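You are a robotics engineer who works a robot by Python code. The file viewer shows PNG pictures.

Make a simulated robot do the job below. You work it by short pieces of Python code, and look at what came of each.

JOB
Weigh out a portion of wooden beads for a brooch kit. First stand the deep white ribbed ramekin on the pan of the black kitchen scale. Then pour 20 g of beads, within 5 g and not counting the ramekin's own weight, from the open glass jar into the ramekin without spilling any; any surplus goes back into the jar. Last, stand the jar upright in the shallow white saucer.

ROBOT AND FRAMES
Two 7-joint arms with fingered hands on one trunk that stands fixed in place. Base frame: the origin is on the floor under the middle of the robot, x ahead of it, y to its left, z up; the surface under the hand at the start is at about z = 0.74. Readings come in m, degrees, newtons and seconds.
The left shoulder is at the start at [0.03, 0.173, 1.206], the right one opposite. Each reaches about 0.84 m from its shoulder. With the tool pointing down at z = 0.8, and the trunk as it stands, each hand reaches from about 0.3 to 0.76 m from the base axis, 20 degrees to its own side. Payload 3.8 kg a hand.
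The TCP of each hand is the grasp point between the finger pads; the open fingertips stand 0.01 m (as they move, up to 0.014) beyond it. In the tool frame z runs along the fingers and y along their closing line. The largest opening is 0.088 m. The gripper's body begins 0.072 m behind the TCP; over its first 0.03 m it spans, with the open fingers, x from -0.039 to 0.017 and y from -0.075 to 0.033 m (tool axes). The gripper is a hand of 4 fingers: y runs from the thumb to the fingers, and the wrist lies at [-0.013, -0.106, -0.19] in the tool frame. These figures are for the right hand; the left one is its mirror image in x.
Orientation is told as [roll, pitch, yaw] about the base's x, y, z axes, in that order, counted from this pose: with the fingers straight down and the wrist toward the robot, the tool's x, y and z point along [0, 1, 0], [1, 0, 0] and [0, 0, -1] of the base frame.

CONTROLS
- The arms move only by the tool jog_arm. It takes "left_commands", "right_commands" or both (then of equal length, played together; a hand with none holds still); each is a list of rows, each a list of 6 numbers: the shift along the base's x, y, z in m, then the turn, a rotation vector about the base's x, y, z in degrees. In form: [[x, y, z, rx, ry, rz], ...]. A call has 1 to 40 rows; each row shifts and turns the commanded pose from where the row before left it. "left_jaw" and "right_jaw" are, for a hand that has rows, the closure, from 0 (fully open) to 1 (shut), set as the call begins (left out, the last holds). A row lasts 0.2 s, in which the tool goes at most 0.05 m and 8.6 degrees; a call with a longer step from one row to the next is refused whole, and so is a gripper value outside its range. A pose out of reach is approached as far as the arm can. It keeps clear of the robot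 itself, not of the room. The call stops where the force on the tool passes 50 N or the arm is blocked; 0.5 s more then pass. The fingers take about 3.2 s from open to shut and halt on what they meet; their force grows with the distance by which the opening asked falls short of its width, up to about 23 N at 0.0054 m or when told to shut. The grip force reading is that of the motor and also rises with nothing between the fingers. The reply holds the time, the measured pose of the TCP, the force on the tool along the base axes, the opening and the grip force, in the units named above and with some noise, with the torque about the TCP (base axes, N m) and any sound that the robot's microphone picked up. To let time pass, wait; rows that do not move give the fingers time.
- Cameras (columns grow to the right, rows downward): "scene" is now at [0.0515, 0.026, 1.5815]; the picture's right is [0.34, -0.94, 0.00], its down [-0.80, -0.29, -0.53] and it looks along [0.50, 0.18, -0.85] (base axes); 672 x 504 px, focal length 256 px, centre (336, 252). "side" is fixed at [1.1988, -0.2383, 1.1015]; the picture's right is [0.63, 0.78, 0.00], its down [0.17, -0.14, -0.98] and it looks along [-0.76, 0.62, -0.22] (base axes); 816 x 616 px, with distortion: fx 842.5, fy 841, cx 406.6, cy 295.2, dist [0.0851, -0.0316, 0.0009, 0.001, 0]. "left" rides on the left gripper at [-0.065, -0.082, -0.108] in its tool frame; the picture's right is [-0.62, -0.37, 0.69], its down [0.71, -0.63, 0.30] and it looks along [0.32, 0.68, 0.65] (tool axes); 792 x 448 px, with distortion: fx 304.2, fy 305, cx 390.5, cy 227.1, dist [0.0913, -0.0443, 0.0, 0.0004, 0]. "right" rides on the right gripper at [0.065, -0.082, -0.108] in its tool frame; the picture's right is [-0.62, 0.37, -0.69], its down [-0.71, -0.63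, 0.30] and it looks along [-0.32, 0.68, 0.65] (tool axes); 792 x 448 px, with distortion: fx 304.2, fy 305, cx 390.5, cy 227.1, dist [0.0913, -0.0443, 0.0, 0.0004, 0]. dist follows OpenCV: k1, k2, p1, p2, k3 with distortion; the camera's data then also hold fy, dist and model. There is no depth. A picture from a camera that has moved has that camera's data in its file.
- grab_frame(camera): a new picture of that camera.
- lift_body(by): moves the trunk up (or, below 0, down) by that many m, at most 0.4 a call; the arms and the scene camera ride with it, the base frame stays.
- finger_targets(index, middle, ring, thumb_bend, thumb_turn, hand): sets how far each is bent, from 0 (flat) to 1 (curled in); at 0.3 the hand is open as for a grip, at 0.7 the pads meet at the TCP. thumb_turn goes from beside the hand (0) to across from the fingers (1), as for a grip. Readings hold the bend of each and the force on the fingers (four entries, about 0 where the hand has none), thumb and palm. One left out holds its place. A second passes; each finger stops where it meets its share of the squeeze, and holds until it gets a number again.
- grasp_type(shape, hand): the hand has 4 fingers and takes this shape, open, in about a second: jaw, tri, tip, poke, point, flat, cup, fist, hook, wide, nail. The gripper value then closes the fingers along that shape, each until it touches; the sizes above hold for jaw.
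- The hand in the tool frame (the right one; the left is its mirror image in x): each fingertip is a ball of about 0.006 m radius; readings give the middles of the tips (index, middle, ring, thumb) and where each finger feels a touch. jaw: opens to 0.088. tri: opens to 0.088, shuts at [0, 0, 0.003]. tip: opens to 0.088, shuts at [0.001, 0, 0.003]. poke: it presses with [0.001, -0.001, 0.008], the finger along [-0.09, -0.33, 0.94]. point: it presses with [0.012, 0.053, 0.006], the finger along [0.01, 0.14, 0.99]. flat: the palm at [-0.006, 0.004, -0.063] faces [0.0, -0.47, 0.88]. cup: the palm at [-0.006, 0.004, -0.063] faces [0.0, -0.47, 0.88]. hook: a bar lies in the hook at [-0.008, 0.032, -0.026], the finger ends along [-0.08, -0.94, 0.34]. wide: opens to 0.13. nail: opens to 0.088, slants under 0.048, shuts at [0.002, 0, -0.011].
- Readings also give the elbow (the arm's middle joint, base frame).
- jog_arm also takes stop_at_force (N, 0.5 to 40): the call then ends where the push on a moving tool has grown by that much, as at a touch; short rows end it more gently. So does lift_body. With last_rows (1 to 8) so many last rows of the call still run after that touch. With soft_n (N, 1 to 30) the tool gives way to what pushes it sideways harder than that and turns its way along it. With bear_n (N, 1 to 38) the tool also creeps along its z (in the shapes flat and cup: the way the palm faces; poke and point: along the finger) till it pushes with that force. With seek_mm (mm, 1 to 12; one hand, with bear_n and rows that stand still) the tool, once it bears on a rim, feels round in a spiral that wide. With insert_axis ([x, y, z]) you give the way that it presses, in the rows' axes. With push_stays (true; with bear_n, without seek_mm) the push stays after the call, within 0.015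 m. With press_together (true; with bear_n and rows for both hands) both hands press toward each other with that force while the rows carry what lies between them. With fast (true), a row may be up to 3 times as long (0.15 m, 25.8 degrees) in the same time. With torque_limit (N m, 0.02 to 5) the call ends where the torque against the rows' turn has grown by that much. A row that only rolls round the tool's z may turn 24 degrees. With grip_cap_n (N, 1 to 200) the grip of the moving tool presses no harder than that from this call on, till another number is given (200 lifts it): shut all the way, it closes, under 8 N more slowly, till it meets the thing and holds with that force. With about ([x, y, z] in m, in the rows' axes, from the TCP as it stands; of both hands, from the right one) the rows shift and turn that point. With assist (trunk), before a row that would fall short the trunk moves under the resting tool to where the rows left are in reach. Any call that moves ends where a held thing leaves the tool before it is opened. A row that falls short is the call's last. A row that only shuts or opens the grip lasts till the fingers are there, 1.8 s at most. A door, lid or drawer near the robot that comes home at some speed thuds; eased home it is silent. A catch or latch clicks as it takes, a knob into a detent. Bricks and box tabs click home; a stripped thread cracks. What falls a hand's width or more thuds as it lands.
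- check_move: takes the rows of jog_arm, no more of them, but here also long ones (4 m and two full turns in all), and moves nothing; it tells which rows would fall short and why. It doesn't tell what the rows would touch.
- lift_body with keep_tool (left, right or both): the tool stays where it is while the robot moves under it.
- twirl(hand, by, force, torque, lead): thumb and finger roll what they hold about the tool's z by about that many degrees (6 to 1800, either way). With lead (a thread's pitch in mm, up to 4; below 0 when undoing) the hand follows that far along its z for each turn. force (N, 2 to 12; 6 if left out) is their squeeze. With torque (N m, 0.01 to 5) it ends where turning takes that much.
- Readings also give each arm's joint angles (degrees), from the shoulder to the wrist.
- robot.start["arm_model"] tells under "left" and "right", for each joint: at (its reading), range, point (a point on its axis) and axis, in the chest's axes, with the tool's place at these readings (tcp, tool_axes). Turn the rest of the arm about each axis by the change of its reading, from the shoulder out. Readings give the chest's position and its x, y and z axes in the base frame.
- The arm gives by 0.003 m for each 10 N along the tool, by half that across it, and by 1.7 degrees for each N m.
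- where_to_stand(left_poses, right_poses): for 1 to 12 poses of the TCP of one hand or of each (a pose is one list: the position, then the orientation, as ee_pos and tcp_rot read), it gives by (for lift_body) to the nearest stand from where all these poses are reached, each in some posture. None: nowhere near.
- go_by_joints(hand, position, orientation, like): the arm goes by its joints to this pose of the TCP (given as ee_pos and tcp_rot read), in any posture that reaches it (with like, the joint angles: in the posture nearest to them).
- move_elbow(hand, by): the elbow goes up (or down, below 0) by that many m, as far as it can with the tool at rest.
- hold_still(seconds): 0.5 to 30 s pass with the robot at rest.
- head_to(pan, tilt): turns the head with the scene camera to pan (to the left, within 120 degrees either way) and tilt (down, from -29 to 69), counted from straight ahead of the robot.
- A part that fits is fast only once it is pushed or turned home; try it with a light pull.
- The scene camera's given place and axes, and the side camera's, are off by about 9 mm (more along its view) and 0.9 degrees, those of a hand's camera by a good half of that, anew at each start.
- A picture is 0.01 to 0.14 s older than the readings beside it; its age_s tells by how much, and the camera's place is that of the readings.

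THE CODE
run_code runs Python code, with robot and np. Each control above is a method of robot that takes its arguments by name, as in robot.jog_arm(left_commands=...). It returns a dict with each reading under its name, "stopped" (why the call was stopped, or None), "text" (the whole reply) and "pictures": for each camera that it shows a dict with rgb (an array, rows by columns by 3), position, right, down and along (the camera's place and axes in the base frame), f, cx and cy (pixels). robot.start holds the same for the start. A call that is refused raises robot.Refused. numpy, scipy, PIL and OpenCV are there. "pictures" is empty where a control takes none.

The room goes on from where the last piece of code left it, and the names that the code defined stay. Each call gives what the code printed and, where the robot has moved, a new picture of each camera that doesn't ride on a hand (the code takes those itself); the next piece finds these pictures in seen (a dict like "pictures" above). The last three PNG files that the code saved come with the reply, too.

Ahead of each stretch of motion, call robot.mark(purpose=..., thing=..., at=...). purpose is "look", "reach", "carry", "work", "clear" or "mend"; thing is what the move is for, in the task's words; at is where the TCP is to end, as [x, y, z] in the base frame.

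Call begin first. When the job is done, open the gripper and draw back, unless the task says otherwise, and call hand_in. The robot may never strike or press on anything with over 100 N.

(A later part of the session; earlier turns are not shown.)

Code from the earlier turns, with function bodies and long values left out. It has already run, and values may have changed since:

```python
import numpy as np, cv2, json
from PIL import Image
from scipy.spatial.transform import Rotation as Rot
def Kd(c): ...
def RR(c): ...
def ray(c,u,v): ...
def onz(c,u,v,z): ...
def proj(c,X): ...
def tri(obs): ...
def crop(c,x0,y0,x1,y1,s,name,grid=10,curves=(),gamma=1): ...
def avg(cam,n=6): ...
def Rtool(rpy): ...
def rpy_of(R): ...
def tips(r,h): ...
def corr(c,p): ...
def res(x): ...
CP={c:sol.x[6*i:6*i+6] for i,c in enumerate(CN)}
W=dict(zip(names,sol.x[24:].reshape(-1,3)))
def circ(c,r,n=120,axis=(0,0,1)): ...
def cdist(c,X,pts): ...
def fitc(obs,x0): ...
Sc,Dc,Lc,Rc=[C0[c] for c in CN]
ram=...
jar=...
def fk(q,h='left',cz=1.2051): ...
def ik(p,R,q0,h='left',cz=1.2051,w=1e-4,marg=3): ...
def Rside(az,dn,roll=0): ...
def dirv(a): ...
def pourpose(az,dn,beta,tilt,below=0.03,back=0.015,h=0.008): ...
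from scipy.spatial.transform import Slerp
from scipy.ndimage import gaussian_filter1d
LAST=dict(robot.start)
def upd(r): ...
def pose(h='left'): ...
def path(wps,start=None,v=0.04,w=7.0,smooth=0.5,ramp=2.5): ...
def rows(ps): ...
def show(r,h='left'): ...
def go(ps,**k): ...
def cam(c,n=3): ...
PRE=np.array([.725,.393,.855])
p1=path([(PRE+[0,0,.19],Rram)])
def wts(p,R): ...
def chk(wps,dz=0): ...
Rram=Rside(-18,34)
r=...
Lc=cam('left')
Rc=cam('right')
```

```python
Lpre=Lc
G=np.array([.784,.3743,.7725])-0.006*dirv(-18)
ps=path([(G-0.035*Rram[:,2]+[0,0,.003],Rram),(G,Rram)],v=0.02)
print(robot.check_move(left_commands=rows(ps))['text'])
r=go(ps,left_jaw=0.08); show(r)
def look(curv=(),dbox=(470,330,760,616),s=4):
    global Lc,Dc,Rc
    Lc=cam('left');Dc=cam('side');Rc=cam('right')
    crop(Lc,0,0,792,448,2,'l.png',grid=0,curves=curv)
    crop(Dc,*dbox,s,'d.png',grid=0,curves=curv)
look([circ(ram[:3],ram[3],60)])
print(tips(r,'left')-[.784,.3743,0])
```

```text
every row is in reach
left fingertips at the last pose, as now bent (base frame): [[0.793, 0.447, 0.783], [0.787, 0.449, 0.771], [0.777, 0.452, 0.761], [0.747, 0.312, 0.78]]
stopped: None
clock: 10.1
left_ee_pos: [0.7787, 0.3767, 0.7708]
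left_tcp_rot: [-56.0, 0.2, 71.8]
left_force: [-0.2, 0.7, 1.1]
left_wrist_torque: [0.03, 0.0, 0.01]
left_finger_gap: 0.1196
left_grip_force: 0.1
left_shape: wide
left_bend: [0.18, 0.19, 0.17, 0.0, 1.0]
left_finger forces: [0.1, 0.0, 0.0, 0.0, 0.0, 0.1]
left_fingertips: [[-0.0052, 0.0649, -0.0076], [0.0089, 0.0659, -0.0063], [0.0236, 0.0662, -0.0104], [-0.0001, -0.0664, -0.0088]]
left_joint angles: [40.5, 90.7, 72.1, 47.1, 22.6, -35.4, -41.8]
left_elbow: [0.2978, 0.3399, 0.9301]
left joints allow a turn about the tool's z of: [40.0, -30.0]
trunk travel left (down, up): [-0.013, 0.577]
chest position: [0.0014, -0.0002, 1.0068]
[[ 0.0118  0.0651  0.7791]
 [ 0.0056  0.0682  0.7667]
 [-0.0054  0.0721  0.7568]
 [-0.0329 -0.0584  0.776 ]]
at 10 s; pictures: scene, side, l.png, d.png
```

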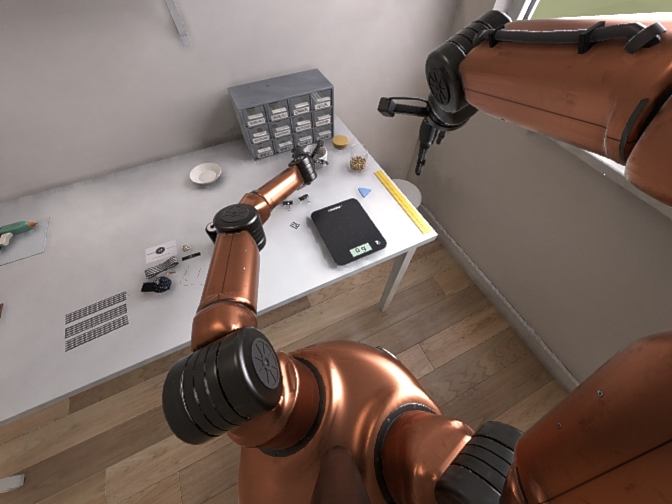

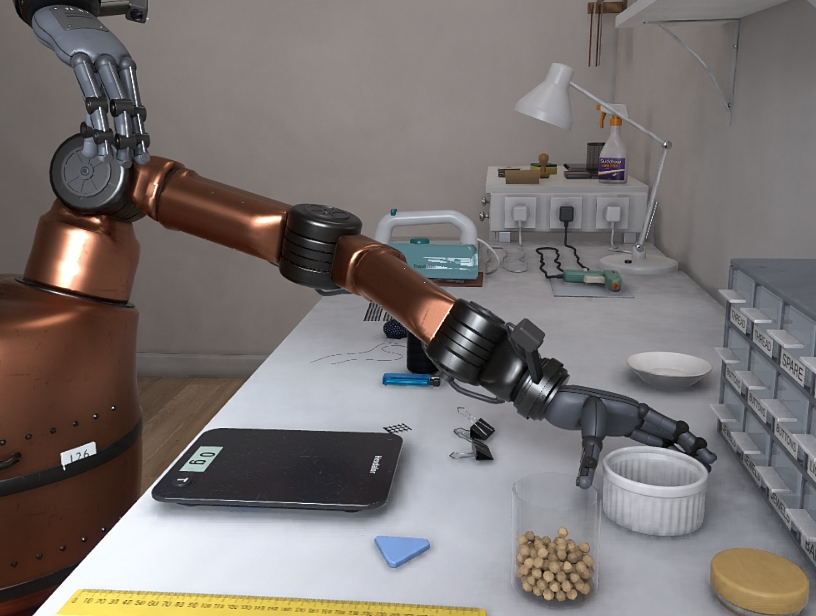

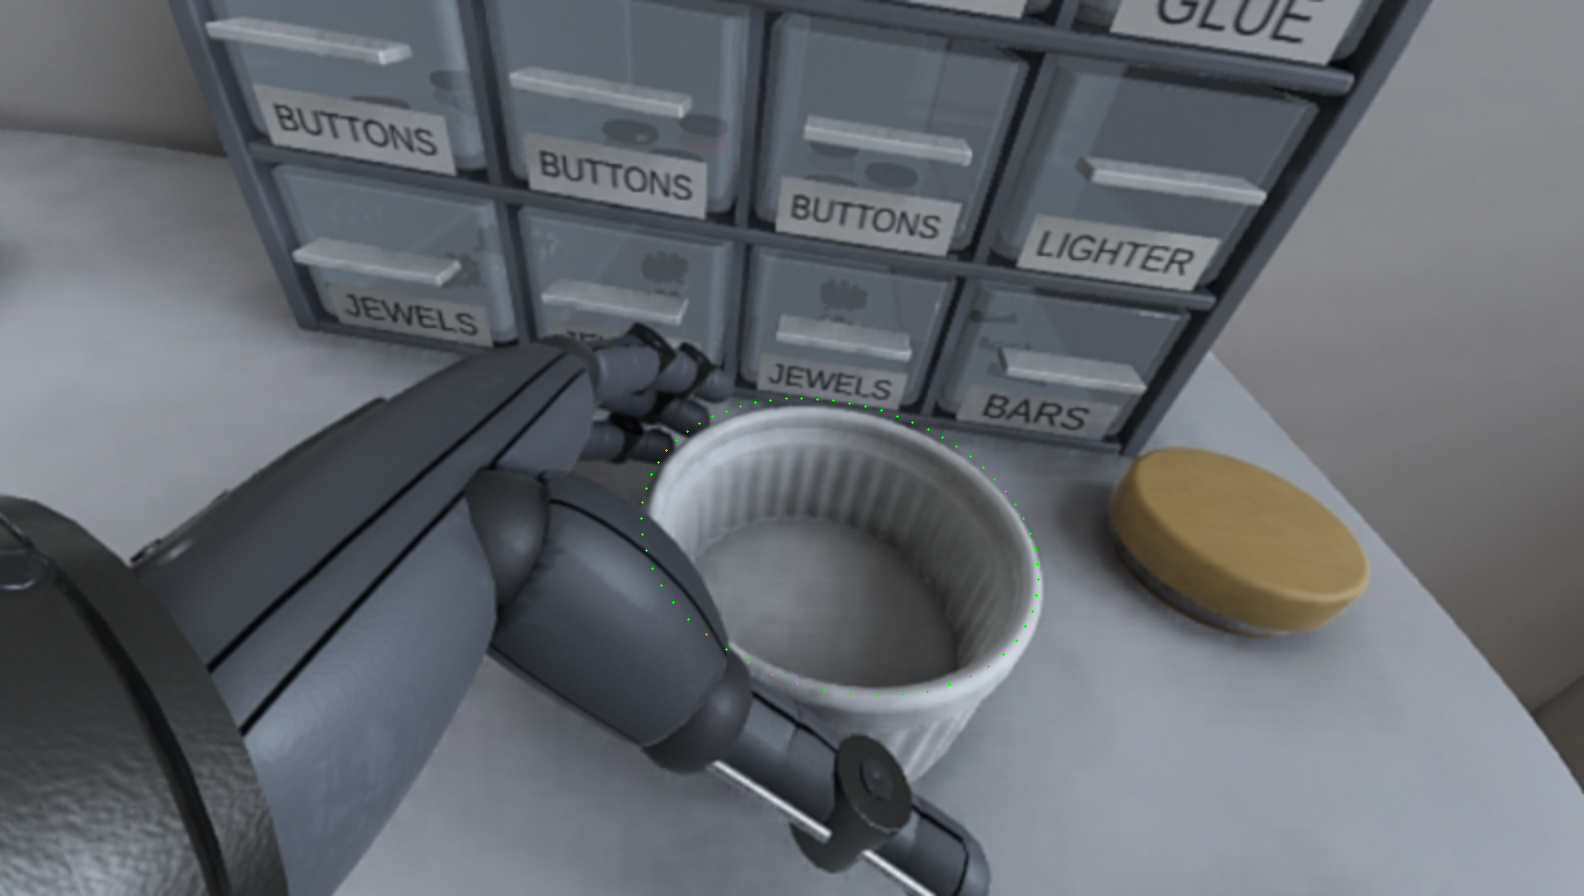

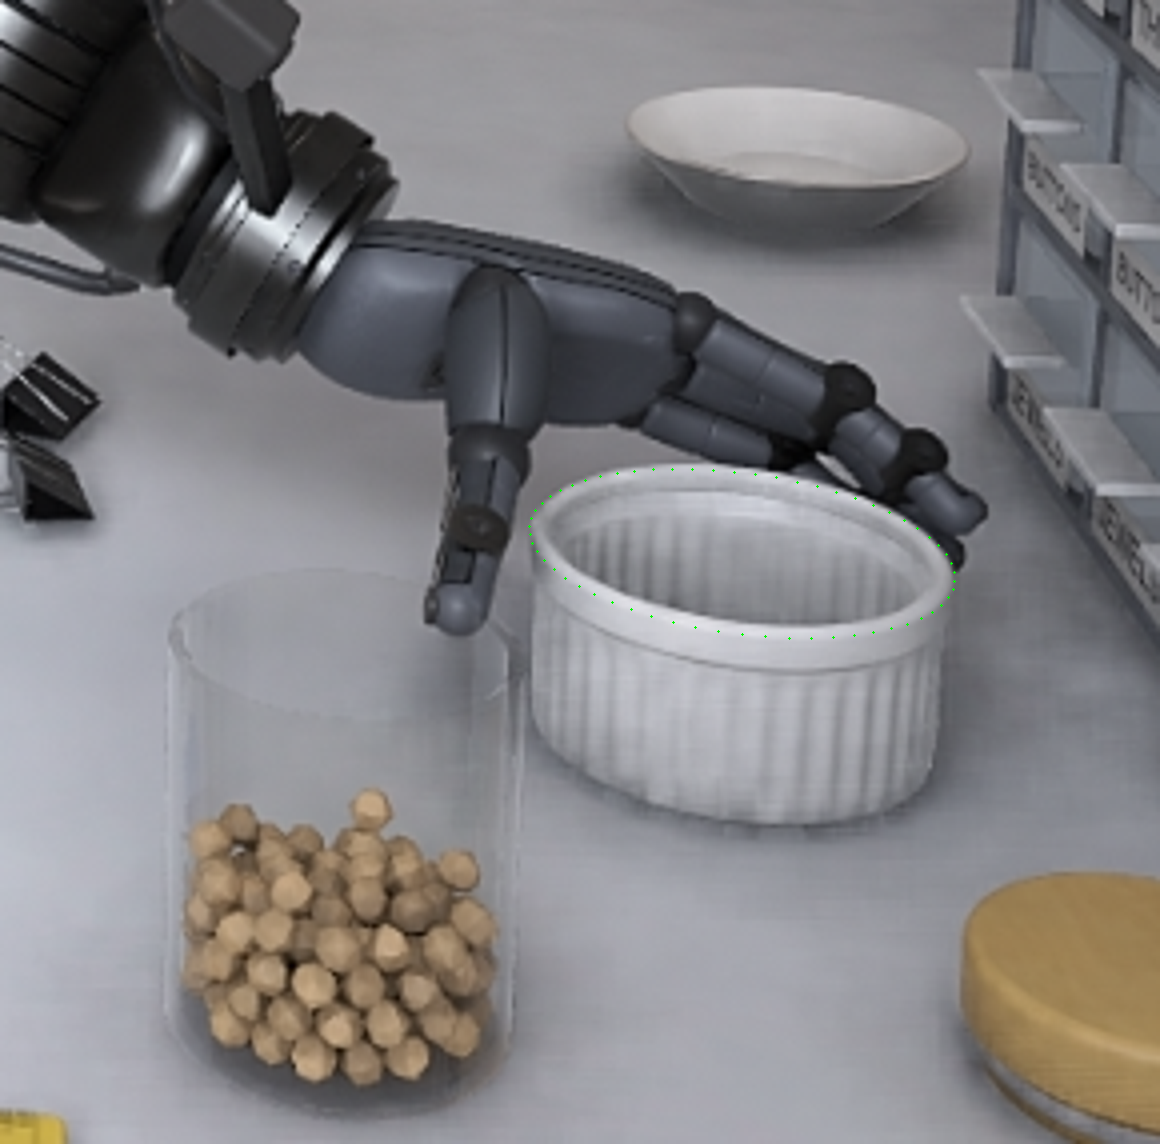

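```python
Lg=Lc; Dg=Dc; rg_=dict(LAST)
Z=[0,0,0,0,0,0]
r=upd(robot.jog_arm(left_commands=[Z],left_jaw=1.0,grip_cap_n=10)); show(r)
look([circ(ram[:3],ram[3],60)])
print(tips(r,'left')-[.784,.3743,0])
```

```text
stopped: None
clock: 12.3
left_ee_pos: [0.7784, 0.3769, 0.771]
left_tcp_rot: [-56.0, 0.2, 71.9]
left_force: [0.9, -0.1, 0.7]
left_mean force: [-0.07, -0.03, 0.17]
left_wrist_torque: [0.0, -0.03, 0.01]
left_finger_gap: 0.0814
left_grip_force: 9.9
left_shape: wide
left_bend: [0.31, 0.34, 0.37, 0.34, 0.97]
left_finger forces: [6.8, 2.9, 0.0, 0.0, 9.7, 0.0]
left_fingertips: [[-0.005, 0.0489, 0.0025], [0.0093, 0.0456, 0.0025], [0.0236, 0.0431, 0.0004], [-0.0002, -0.0485, 0.001]]
left_touch: [[-0.0078, 0.0396, -0.0151], [0.0085, 0.0421, 0.0038], -, [-0.0014, -0.0427, -0.0099]]
left_joint angles: [40.6, 90.7, 72.1, 47.2, 22.5, -35.5, -41.7]
left_elbow: [0.2978, 0.3399, 0.9301]
left joints allow a turn about the tool's z of: [40.0, -30.0]
trunk travel left (down, up): [-0.013, 0.577]
chest position: [0.0013, -0.0002, 1.0068]
[[ 0.0142  0.0476  0.7736]
 [ 0.0056  0.0469  0.7617]
 [-0.0045  0.0475  0.7511]
 [-0.0198 -0.0438  0.7708]]
at 12 s; pictures: scene, side, l.png, d.png
```

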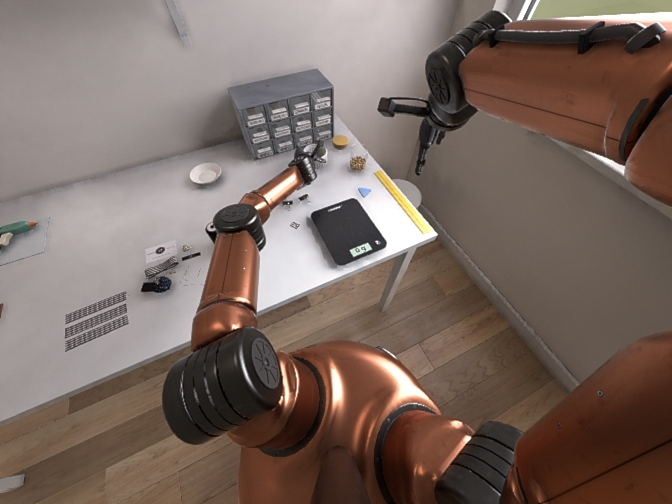

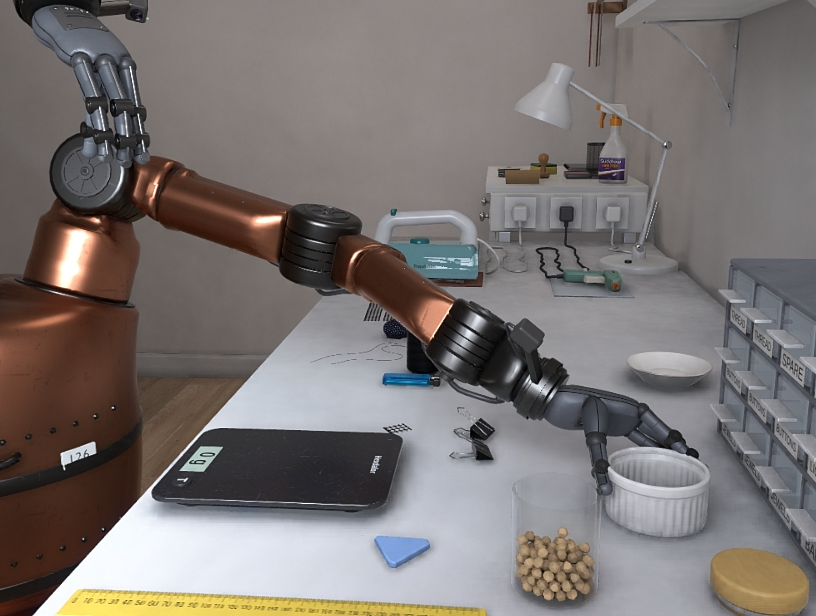

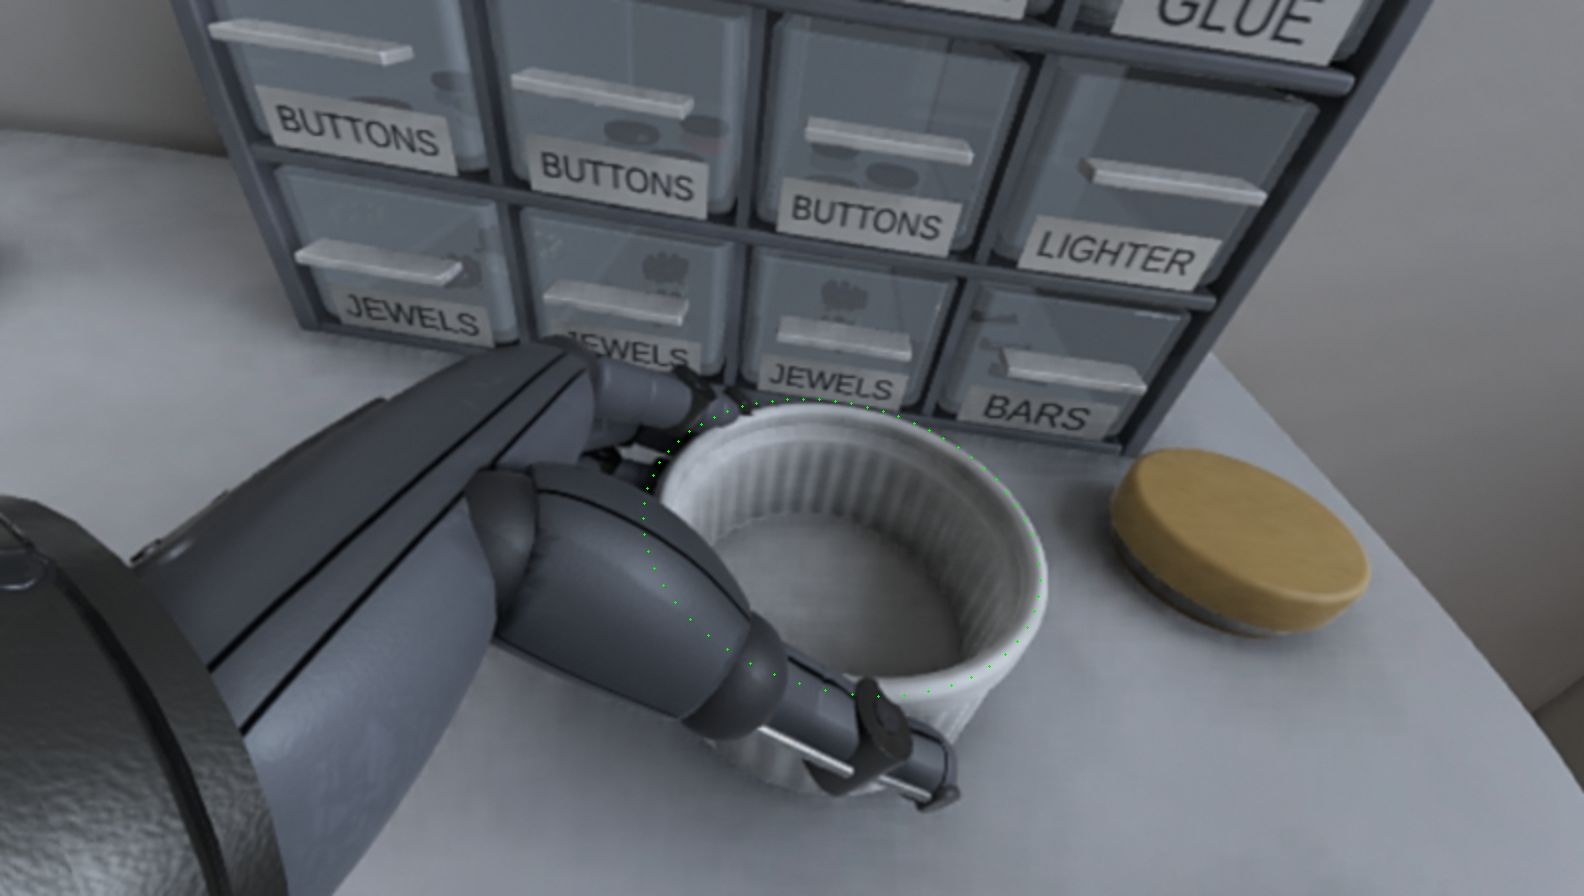

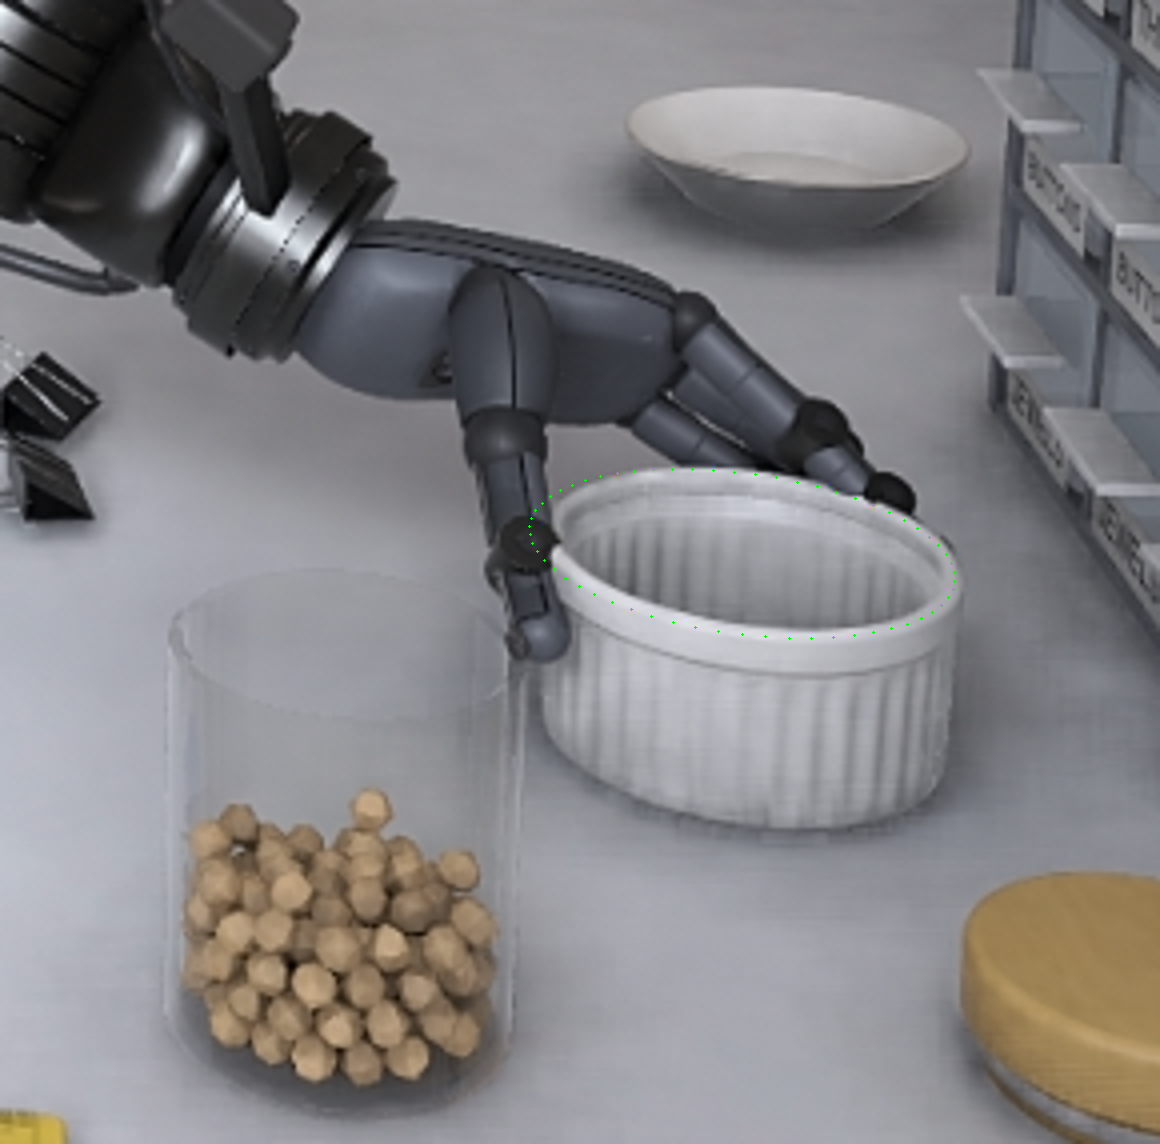

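```python
Lg2=Lc; pg,Rg=pose()
robot.mark(purpose="carry",thing="deep white ribbed ramekin to the scale's pan",at=[.518,.179,.788])
r=go(path([(pg+[-.003,-.002,.03],Rram)],v=0.012)); show(r)
look()
crop(Lg2,300,180,550,420,4,'a.png'); crop(Lc,300,180,550,420,4,'b.png')
```

```text
stopped: None
clock: 14.0
left_ee_pos: [0.7759, 0.3756, 0.8012]
left_tcp_rot: [-55.9, -0.3, 72.1]
left_force: [-0.3, 0.0, -2.2]
left_wrist_torque: [0.03, 0.01, 0.0]
left_finger_gap: 0.0815
left_grip_force: 10.1
left_shape: wide
left_bend: [0.32, 0.34, 0.37, 0.34, 0.98]
left_finger forces: [5.8, 3.3, 0.0, 0.0, 9.2, 0.0]
left_fingertips: [[-0.0038, 0.0485, 0.0016], [0.0097, 0.0441, 0.0035], [0.0236, 0.0431, 0.0004], [-0.0006, -0.05, 0.0018]]
left_touch: [[-0.006, 0.041, -0.0142], [0.0089, 0.0411, 0.0037], -, [-0.0014, -0.0424, -0.009]]
left_joint angles: [42.3, 88.1, 74.4, 52.8, 24.1, -39.8, -44.2]
left_elbow: [0.2948, 0.3555, 0.9429]
left joints allow a turn about the tool's z of: [40.0, -40.0]
trunk travel left (down, up): [-0.013, 0.577]
chest position: [-0.0, 0.0001, 1.0051]
at 14 s; pictures: scene, side, d.png, a.png, b.png
```

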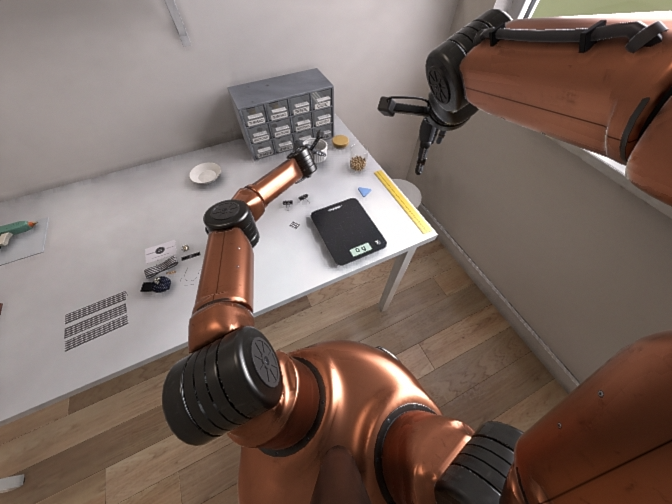

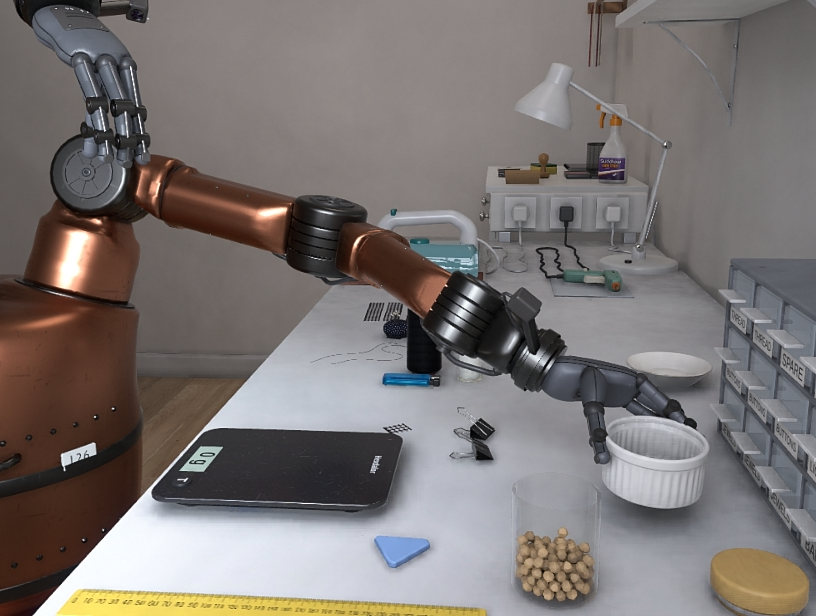

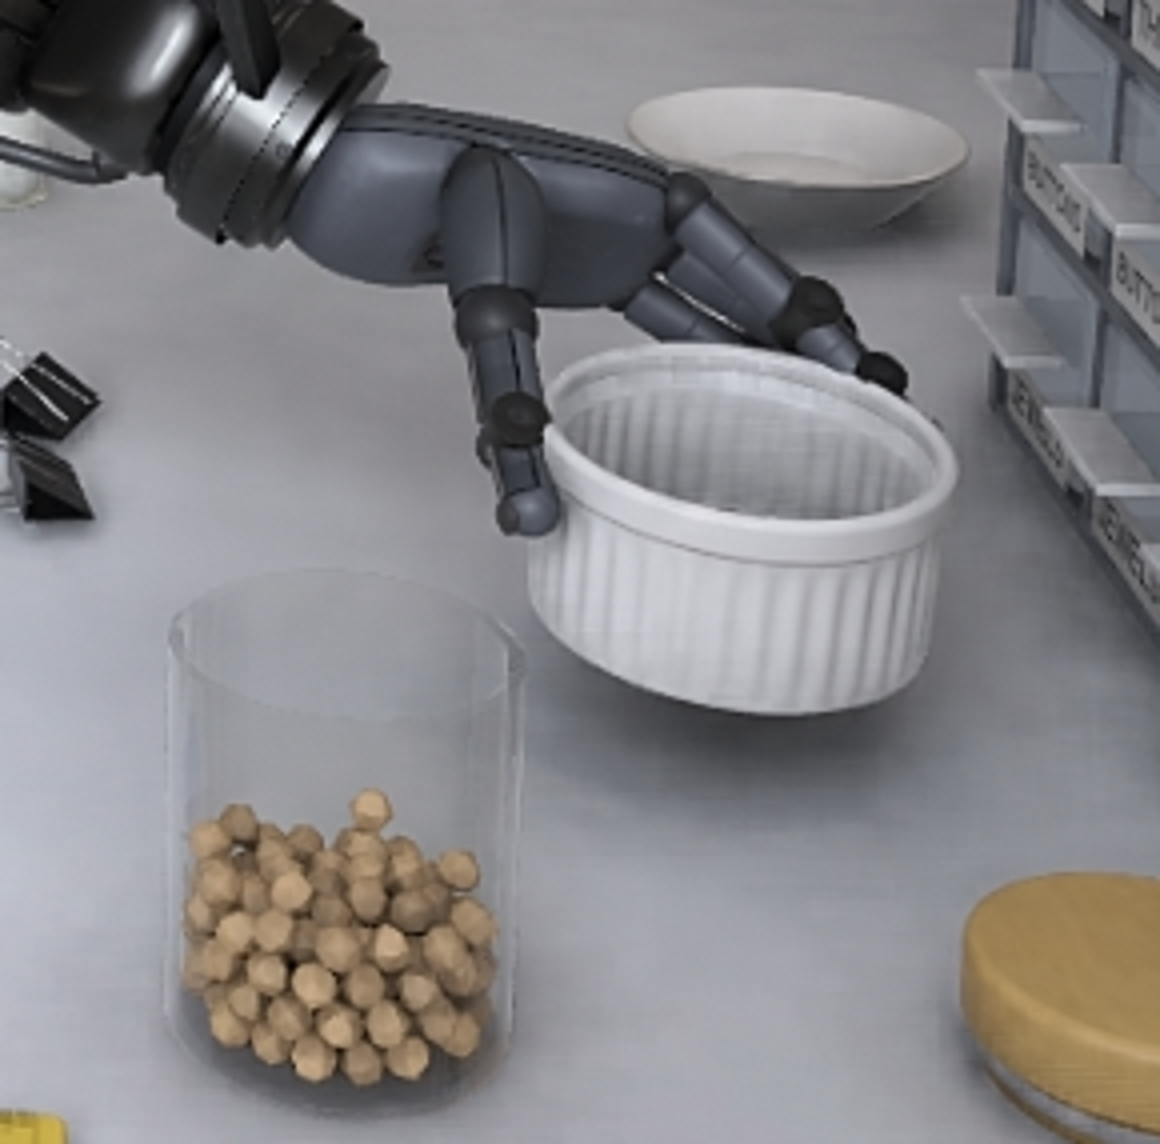

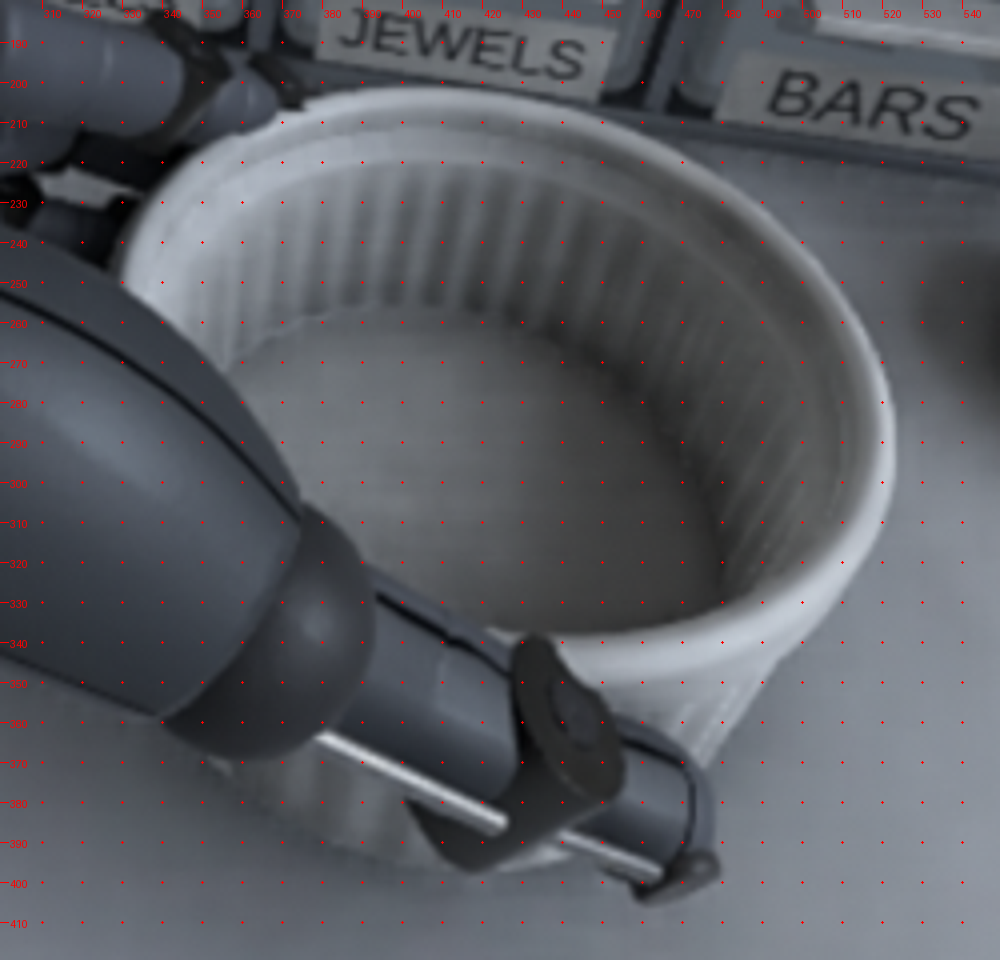

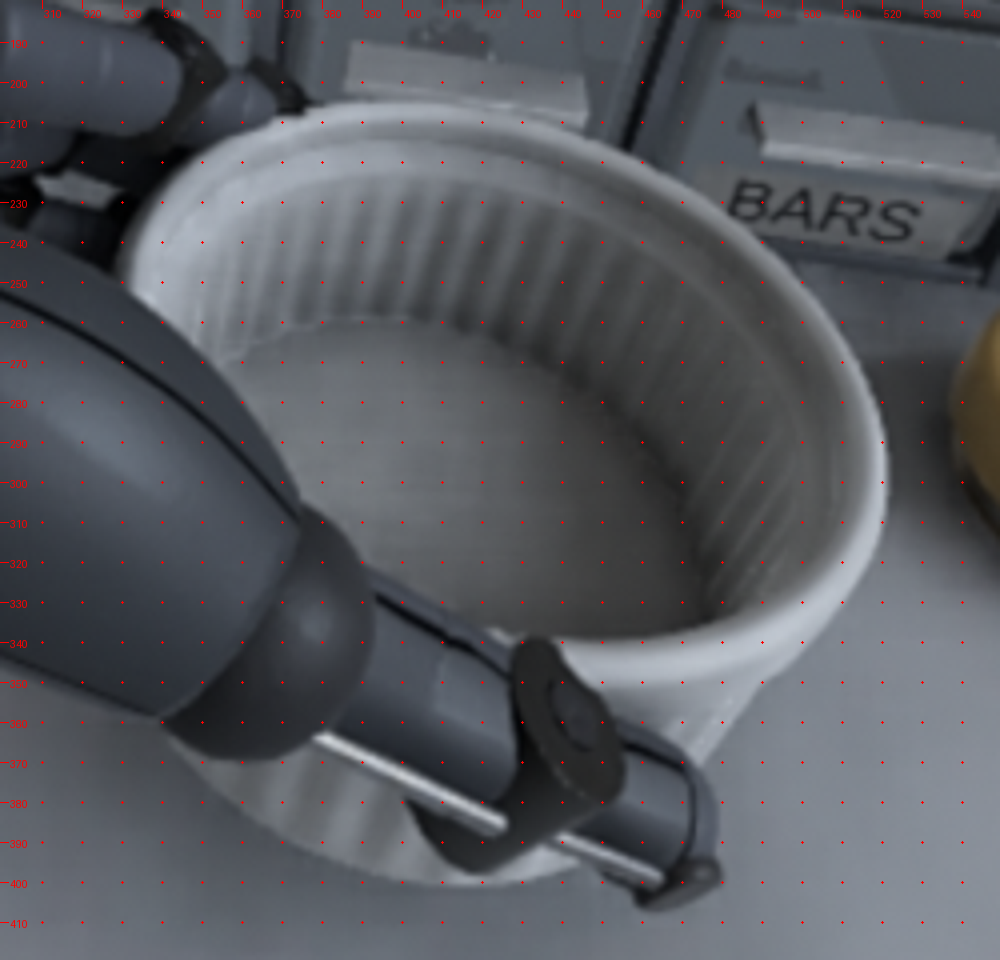

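```python
RP=np.array([.520,.170,0])
Rpl=Rside(-58,32)
PL=RP-0.008*dirv(-58)+[0,0,.7584+.0300]
ps=path([([.755,.36,.835],Rside(-20,33)),(PL+[.015,.012,.045],Rside(-56,32)),(PL+[0,0,.010],Rpl)],v=0.028,w=6,smooth=0.7,ramp=3)
c=robot.check_move(left_commands=rows(ps))['text'];print(len(ps),c)
if c.startswith('every'):
    r=go(ps); show(r)
    look([circ(RP+[0,0,.7584],.043,60)],dbox=(130,300,430,540))
```

```text
18 every row is in reach
left fingertips at the last pose, as now bent (base frame): [[0.558, 0.199, 0.802], [0.552, 0.202, 0.789], [0.545, 0.209, 0.78], [0.473, 0.149, 0.799]]
stopped: None
clock: 17.8
left_ee_pos: [0.5156, 0.1763, 0.7992]
left_tcp_rot: [-58.1, 0.1, 32.1]
left_force: [1.0, -0.8, -1.6]
left_wrist_torque: [0.02, 0.02, -0.03]
left_finger_gap: 0.0875
left_grip_force: 9.8
left_shape: wide
left_bend: [0.32, 0.34, 0.37, 0.34, 0.97]
left_finger forces: [5.6, 3.5, 0.0, 0.0, 9.2, 0.0]
left_fingertips: [[-0.0053, 0.048, 0.0025], [0.0088, 0.045, 0.0036], [0.0236, 0.0431, 0.0004], [-0.0006, -0.05, 0.0018]]
left_touch: [[-0.0056, 0.0389, -0.0143], [0.0088, 0.0412, 0.0041], -, [-0.0011, -0.0433, -0.0076]]
left_joint angles: [78.5, 82.7, 69.9, 127.4, 14.7, -39.5, -45.3]
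left_elbow: [0.1243, 0.4709, 0.9288]
left joints allow a turn about the tool's z of: [220.0, -350.0]
trunk travel left (down, up): [-0.013, 0.577]
chest position: [-0.0005, 0.0007, 1.0047]
at 18 s; pictures: scene, side, l.png, d.png
```

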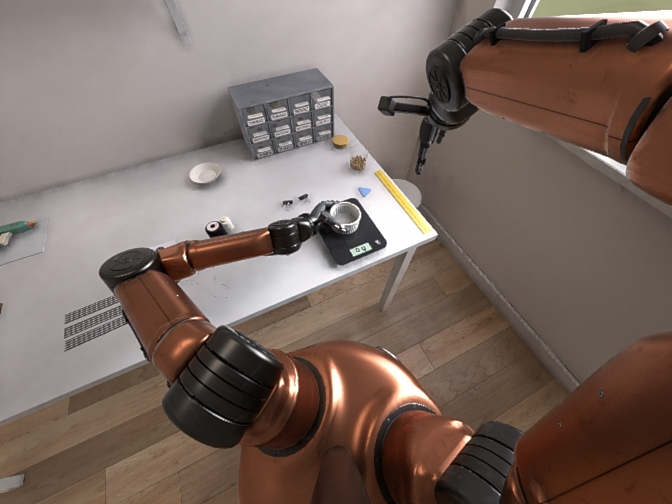

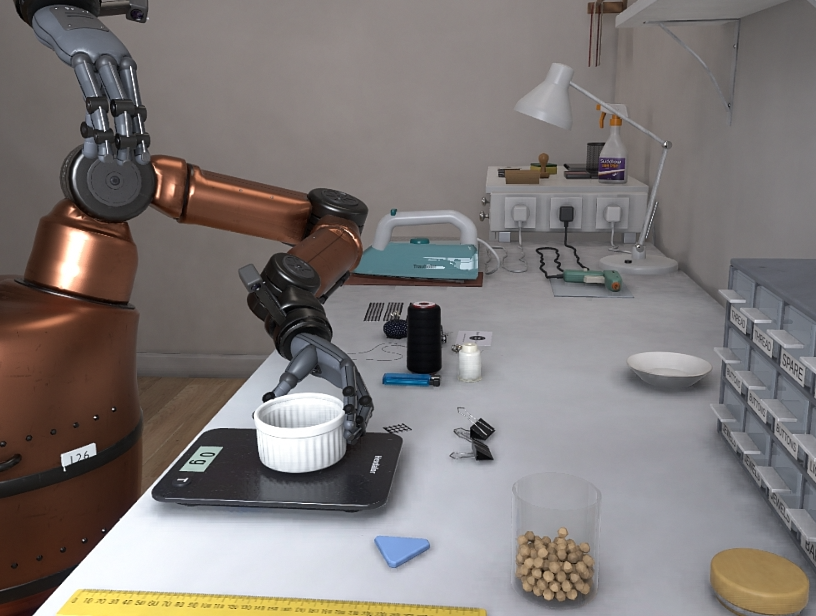

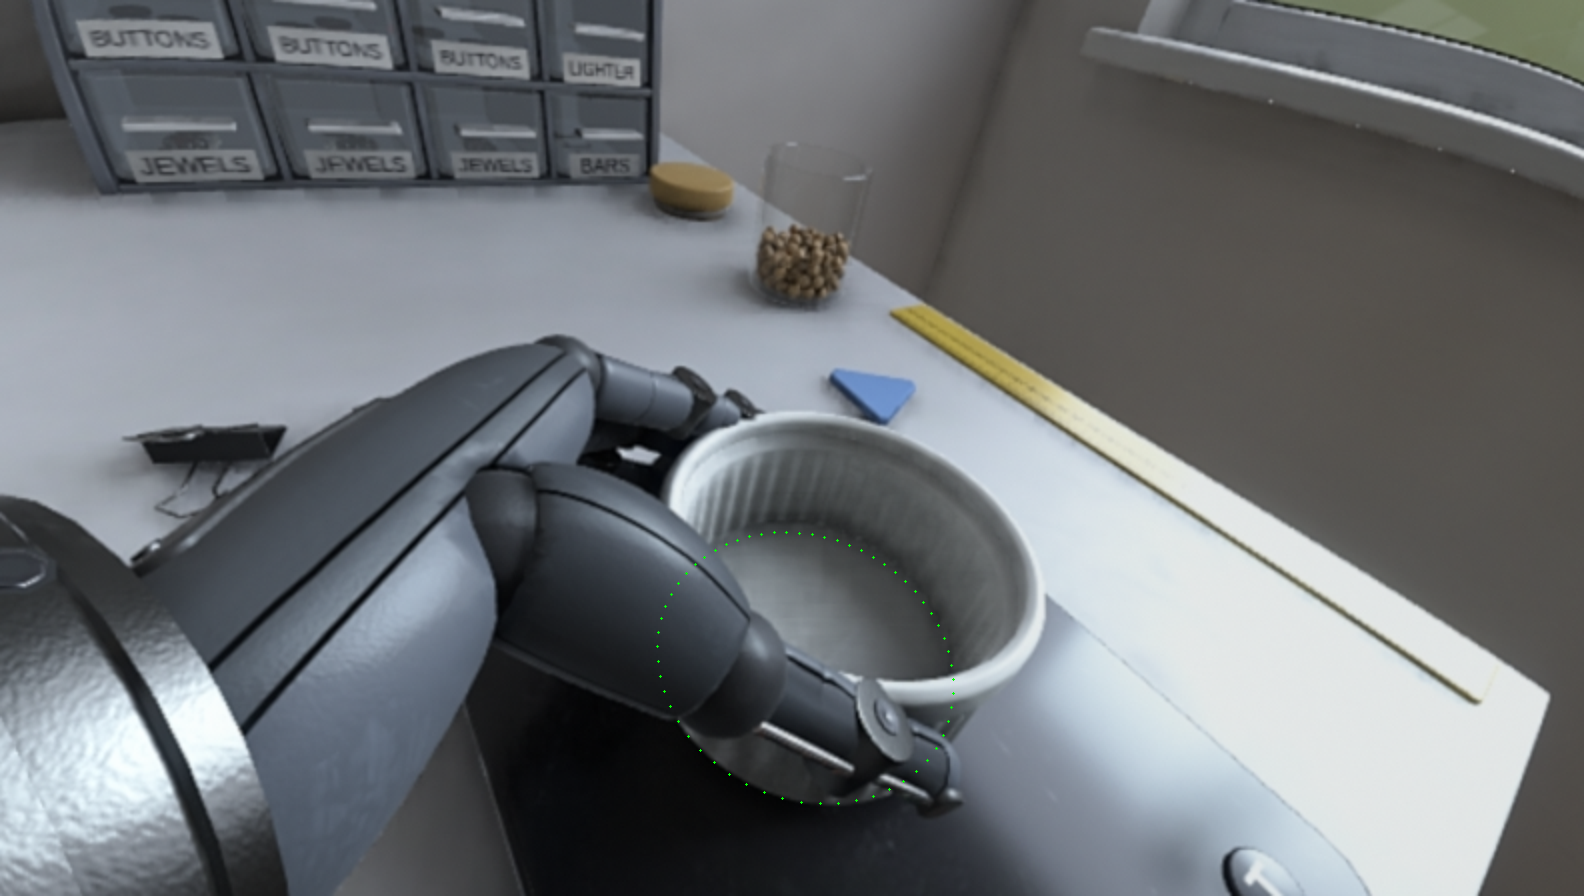

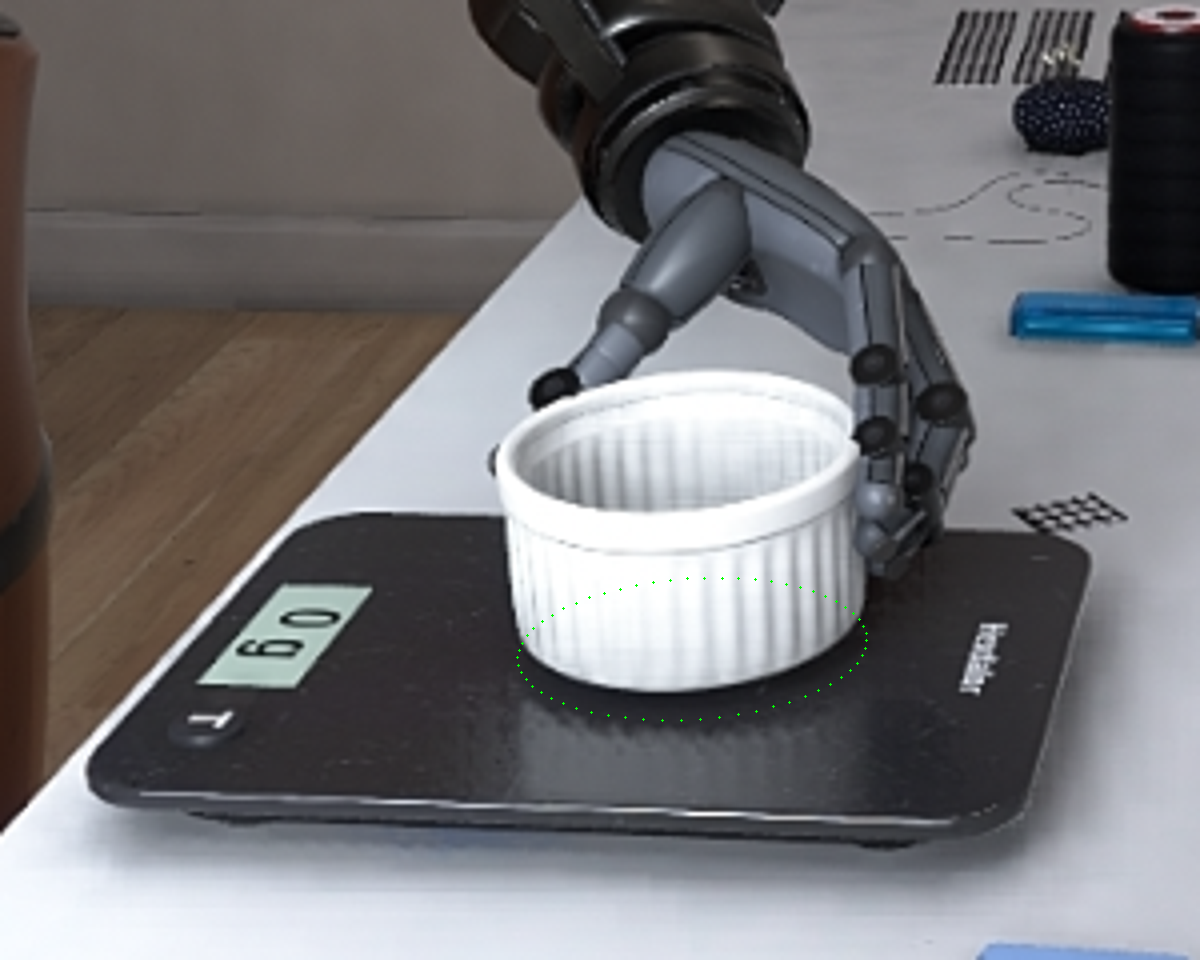

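```python
Lfar=Lc
r=upd(robot.jog_arm(left_commands=[[0,0,-d,0,0,0] for d in(.003,.003,.002,.0015,.001,.0008)],stop_at_force=4)); show(r)
def disp(c,s=4):
    W4=np.array([W['dTL'],W['dTR'],W['dBR'],W['dBL']]); src=proj(c,W4).astype(np.float32)
    dst=np.float32([[6,4],[66,4],[66,29],[6,29]])*s
    return cv2.warpPerspective(c['rgb'],cv2.getPerspectiveTransform(src,dst),(72*s,33*s),flags=cv2.INTER_CUBIC)
look([circ(RP+[0,0,.7584],.043,60)],dbox=(130,300,430,540))
Image.fromarray(np.hstack([disp(Dc),disp(Rc)])).save('w.png')
```

```text
stopped: stopped in row 6 (left hand): the force on the tool changed by as much as was asked; the commanded pose now lies on the row's line, as far along as the tool got
clock: 19.7
left_ee_pos: [0.5159, 0.1769, 0.7904]
left_tcp_rot: [-58.1, 0.1, 32.2]
left_force: [-0.8, 0.6, -0.5]
left_wrist_torque: [-0.01, -0.04, 0.03]
left_finger_gap: 0.0831
left_grip_force: 9.8
left_shape: wide
left_bend: [0.32, 0.35, 0.37, 0.31, 0.98]
left_finger forces: [5.2, 3.1, 0.1, 0.0, 8.6, 0.1]
left_fingertips: [[-0.0053, 0.0473, 0.0025], [0.0088, 0.045, 0.0036], [0.0236, 0.0431, 0.0004], [0.0012, -0.0505, 0.0008]]
left_touch: [[-0.0065, 0.0386, -0.0145], [0.0075, 0.0407, 0.0054], -, [-0.0027, -0.0396, -0.0156]]
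left_joint angles: [78.6, 83.8, 69.0, 126.7, 13.3, -39.0, -45.2]
left_elbow: [0.129, 0.4726, 0.9185]
left joints allow a turn about the tool's z of: [220.0, -350.0]
trunk travel left (down, up): [-0.012, 0.578]
chest position: [-0.0006, 0.0006, 1.0047]
stopped in row 6 (left hand): the force on the tool changed by as much as was asked; the commanded pose now lies on the row's line, as far along as the tool got
at 20 s; pictures: scene, side, l.png, d.png, w.png
```

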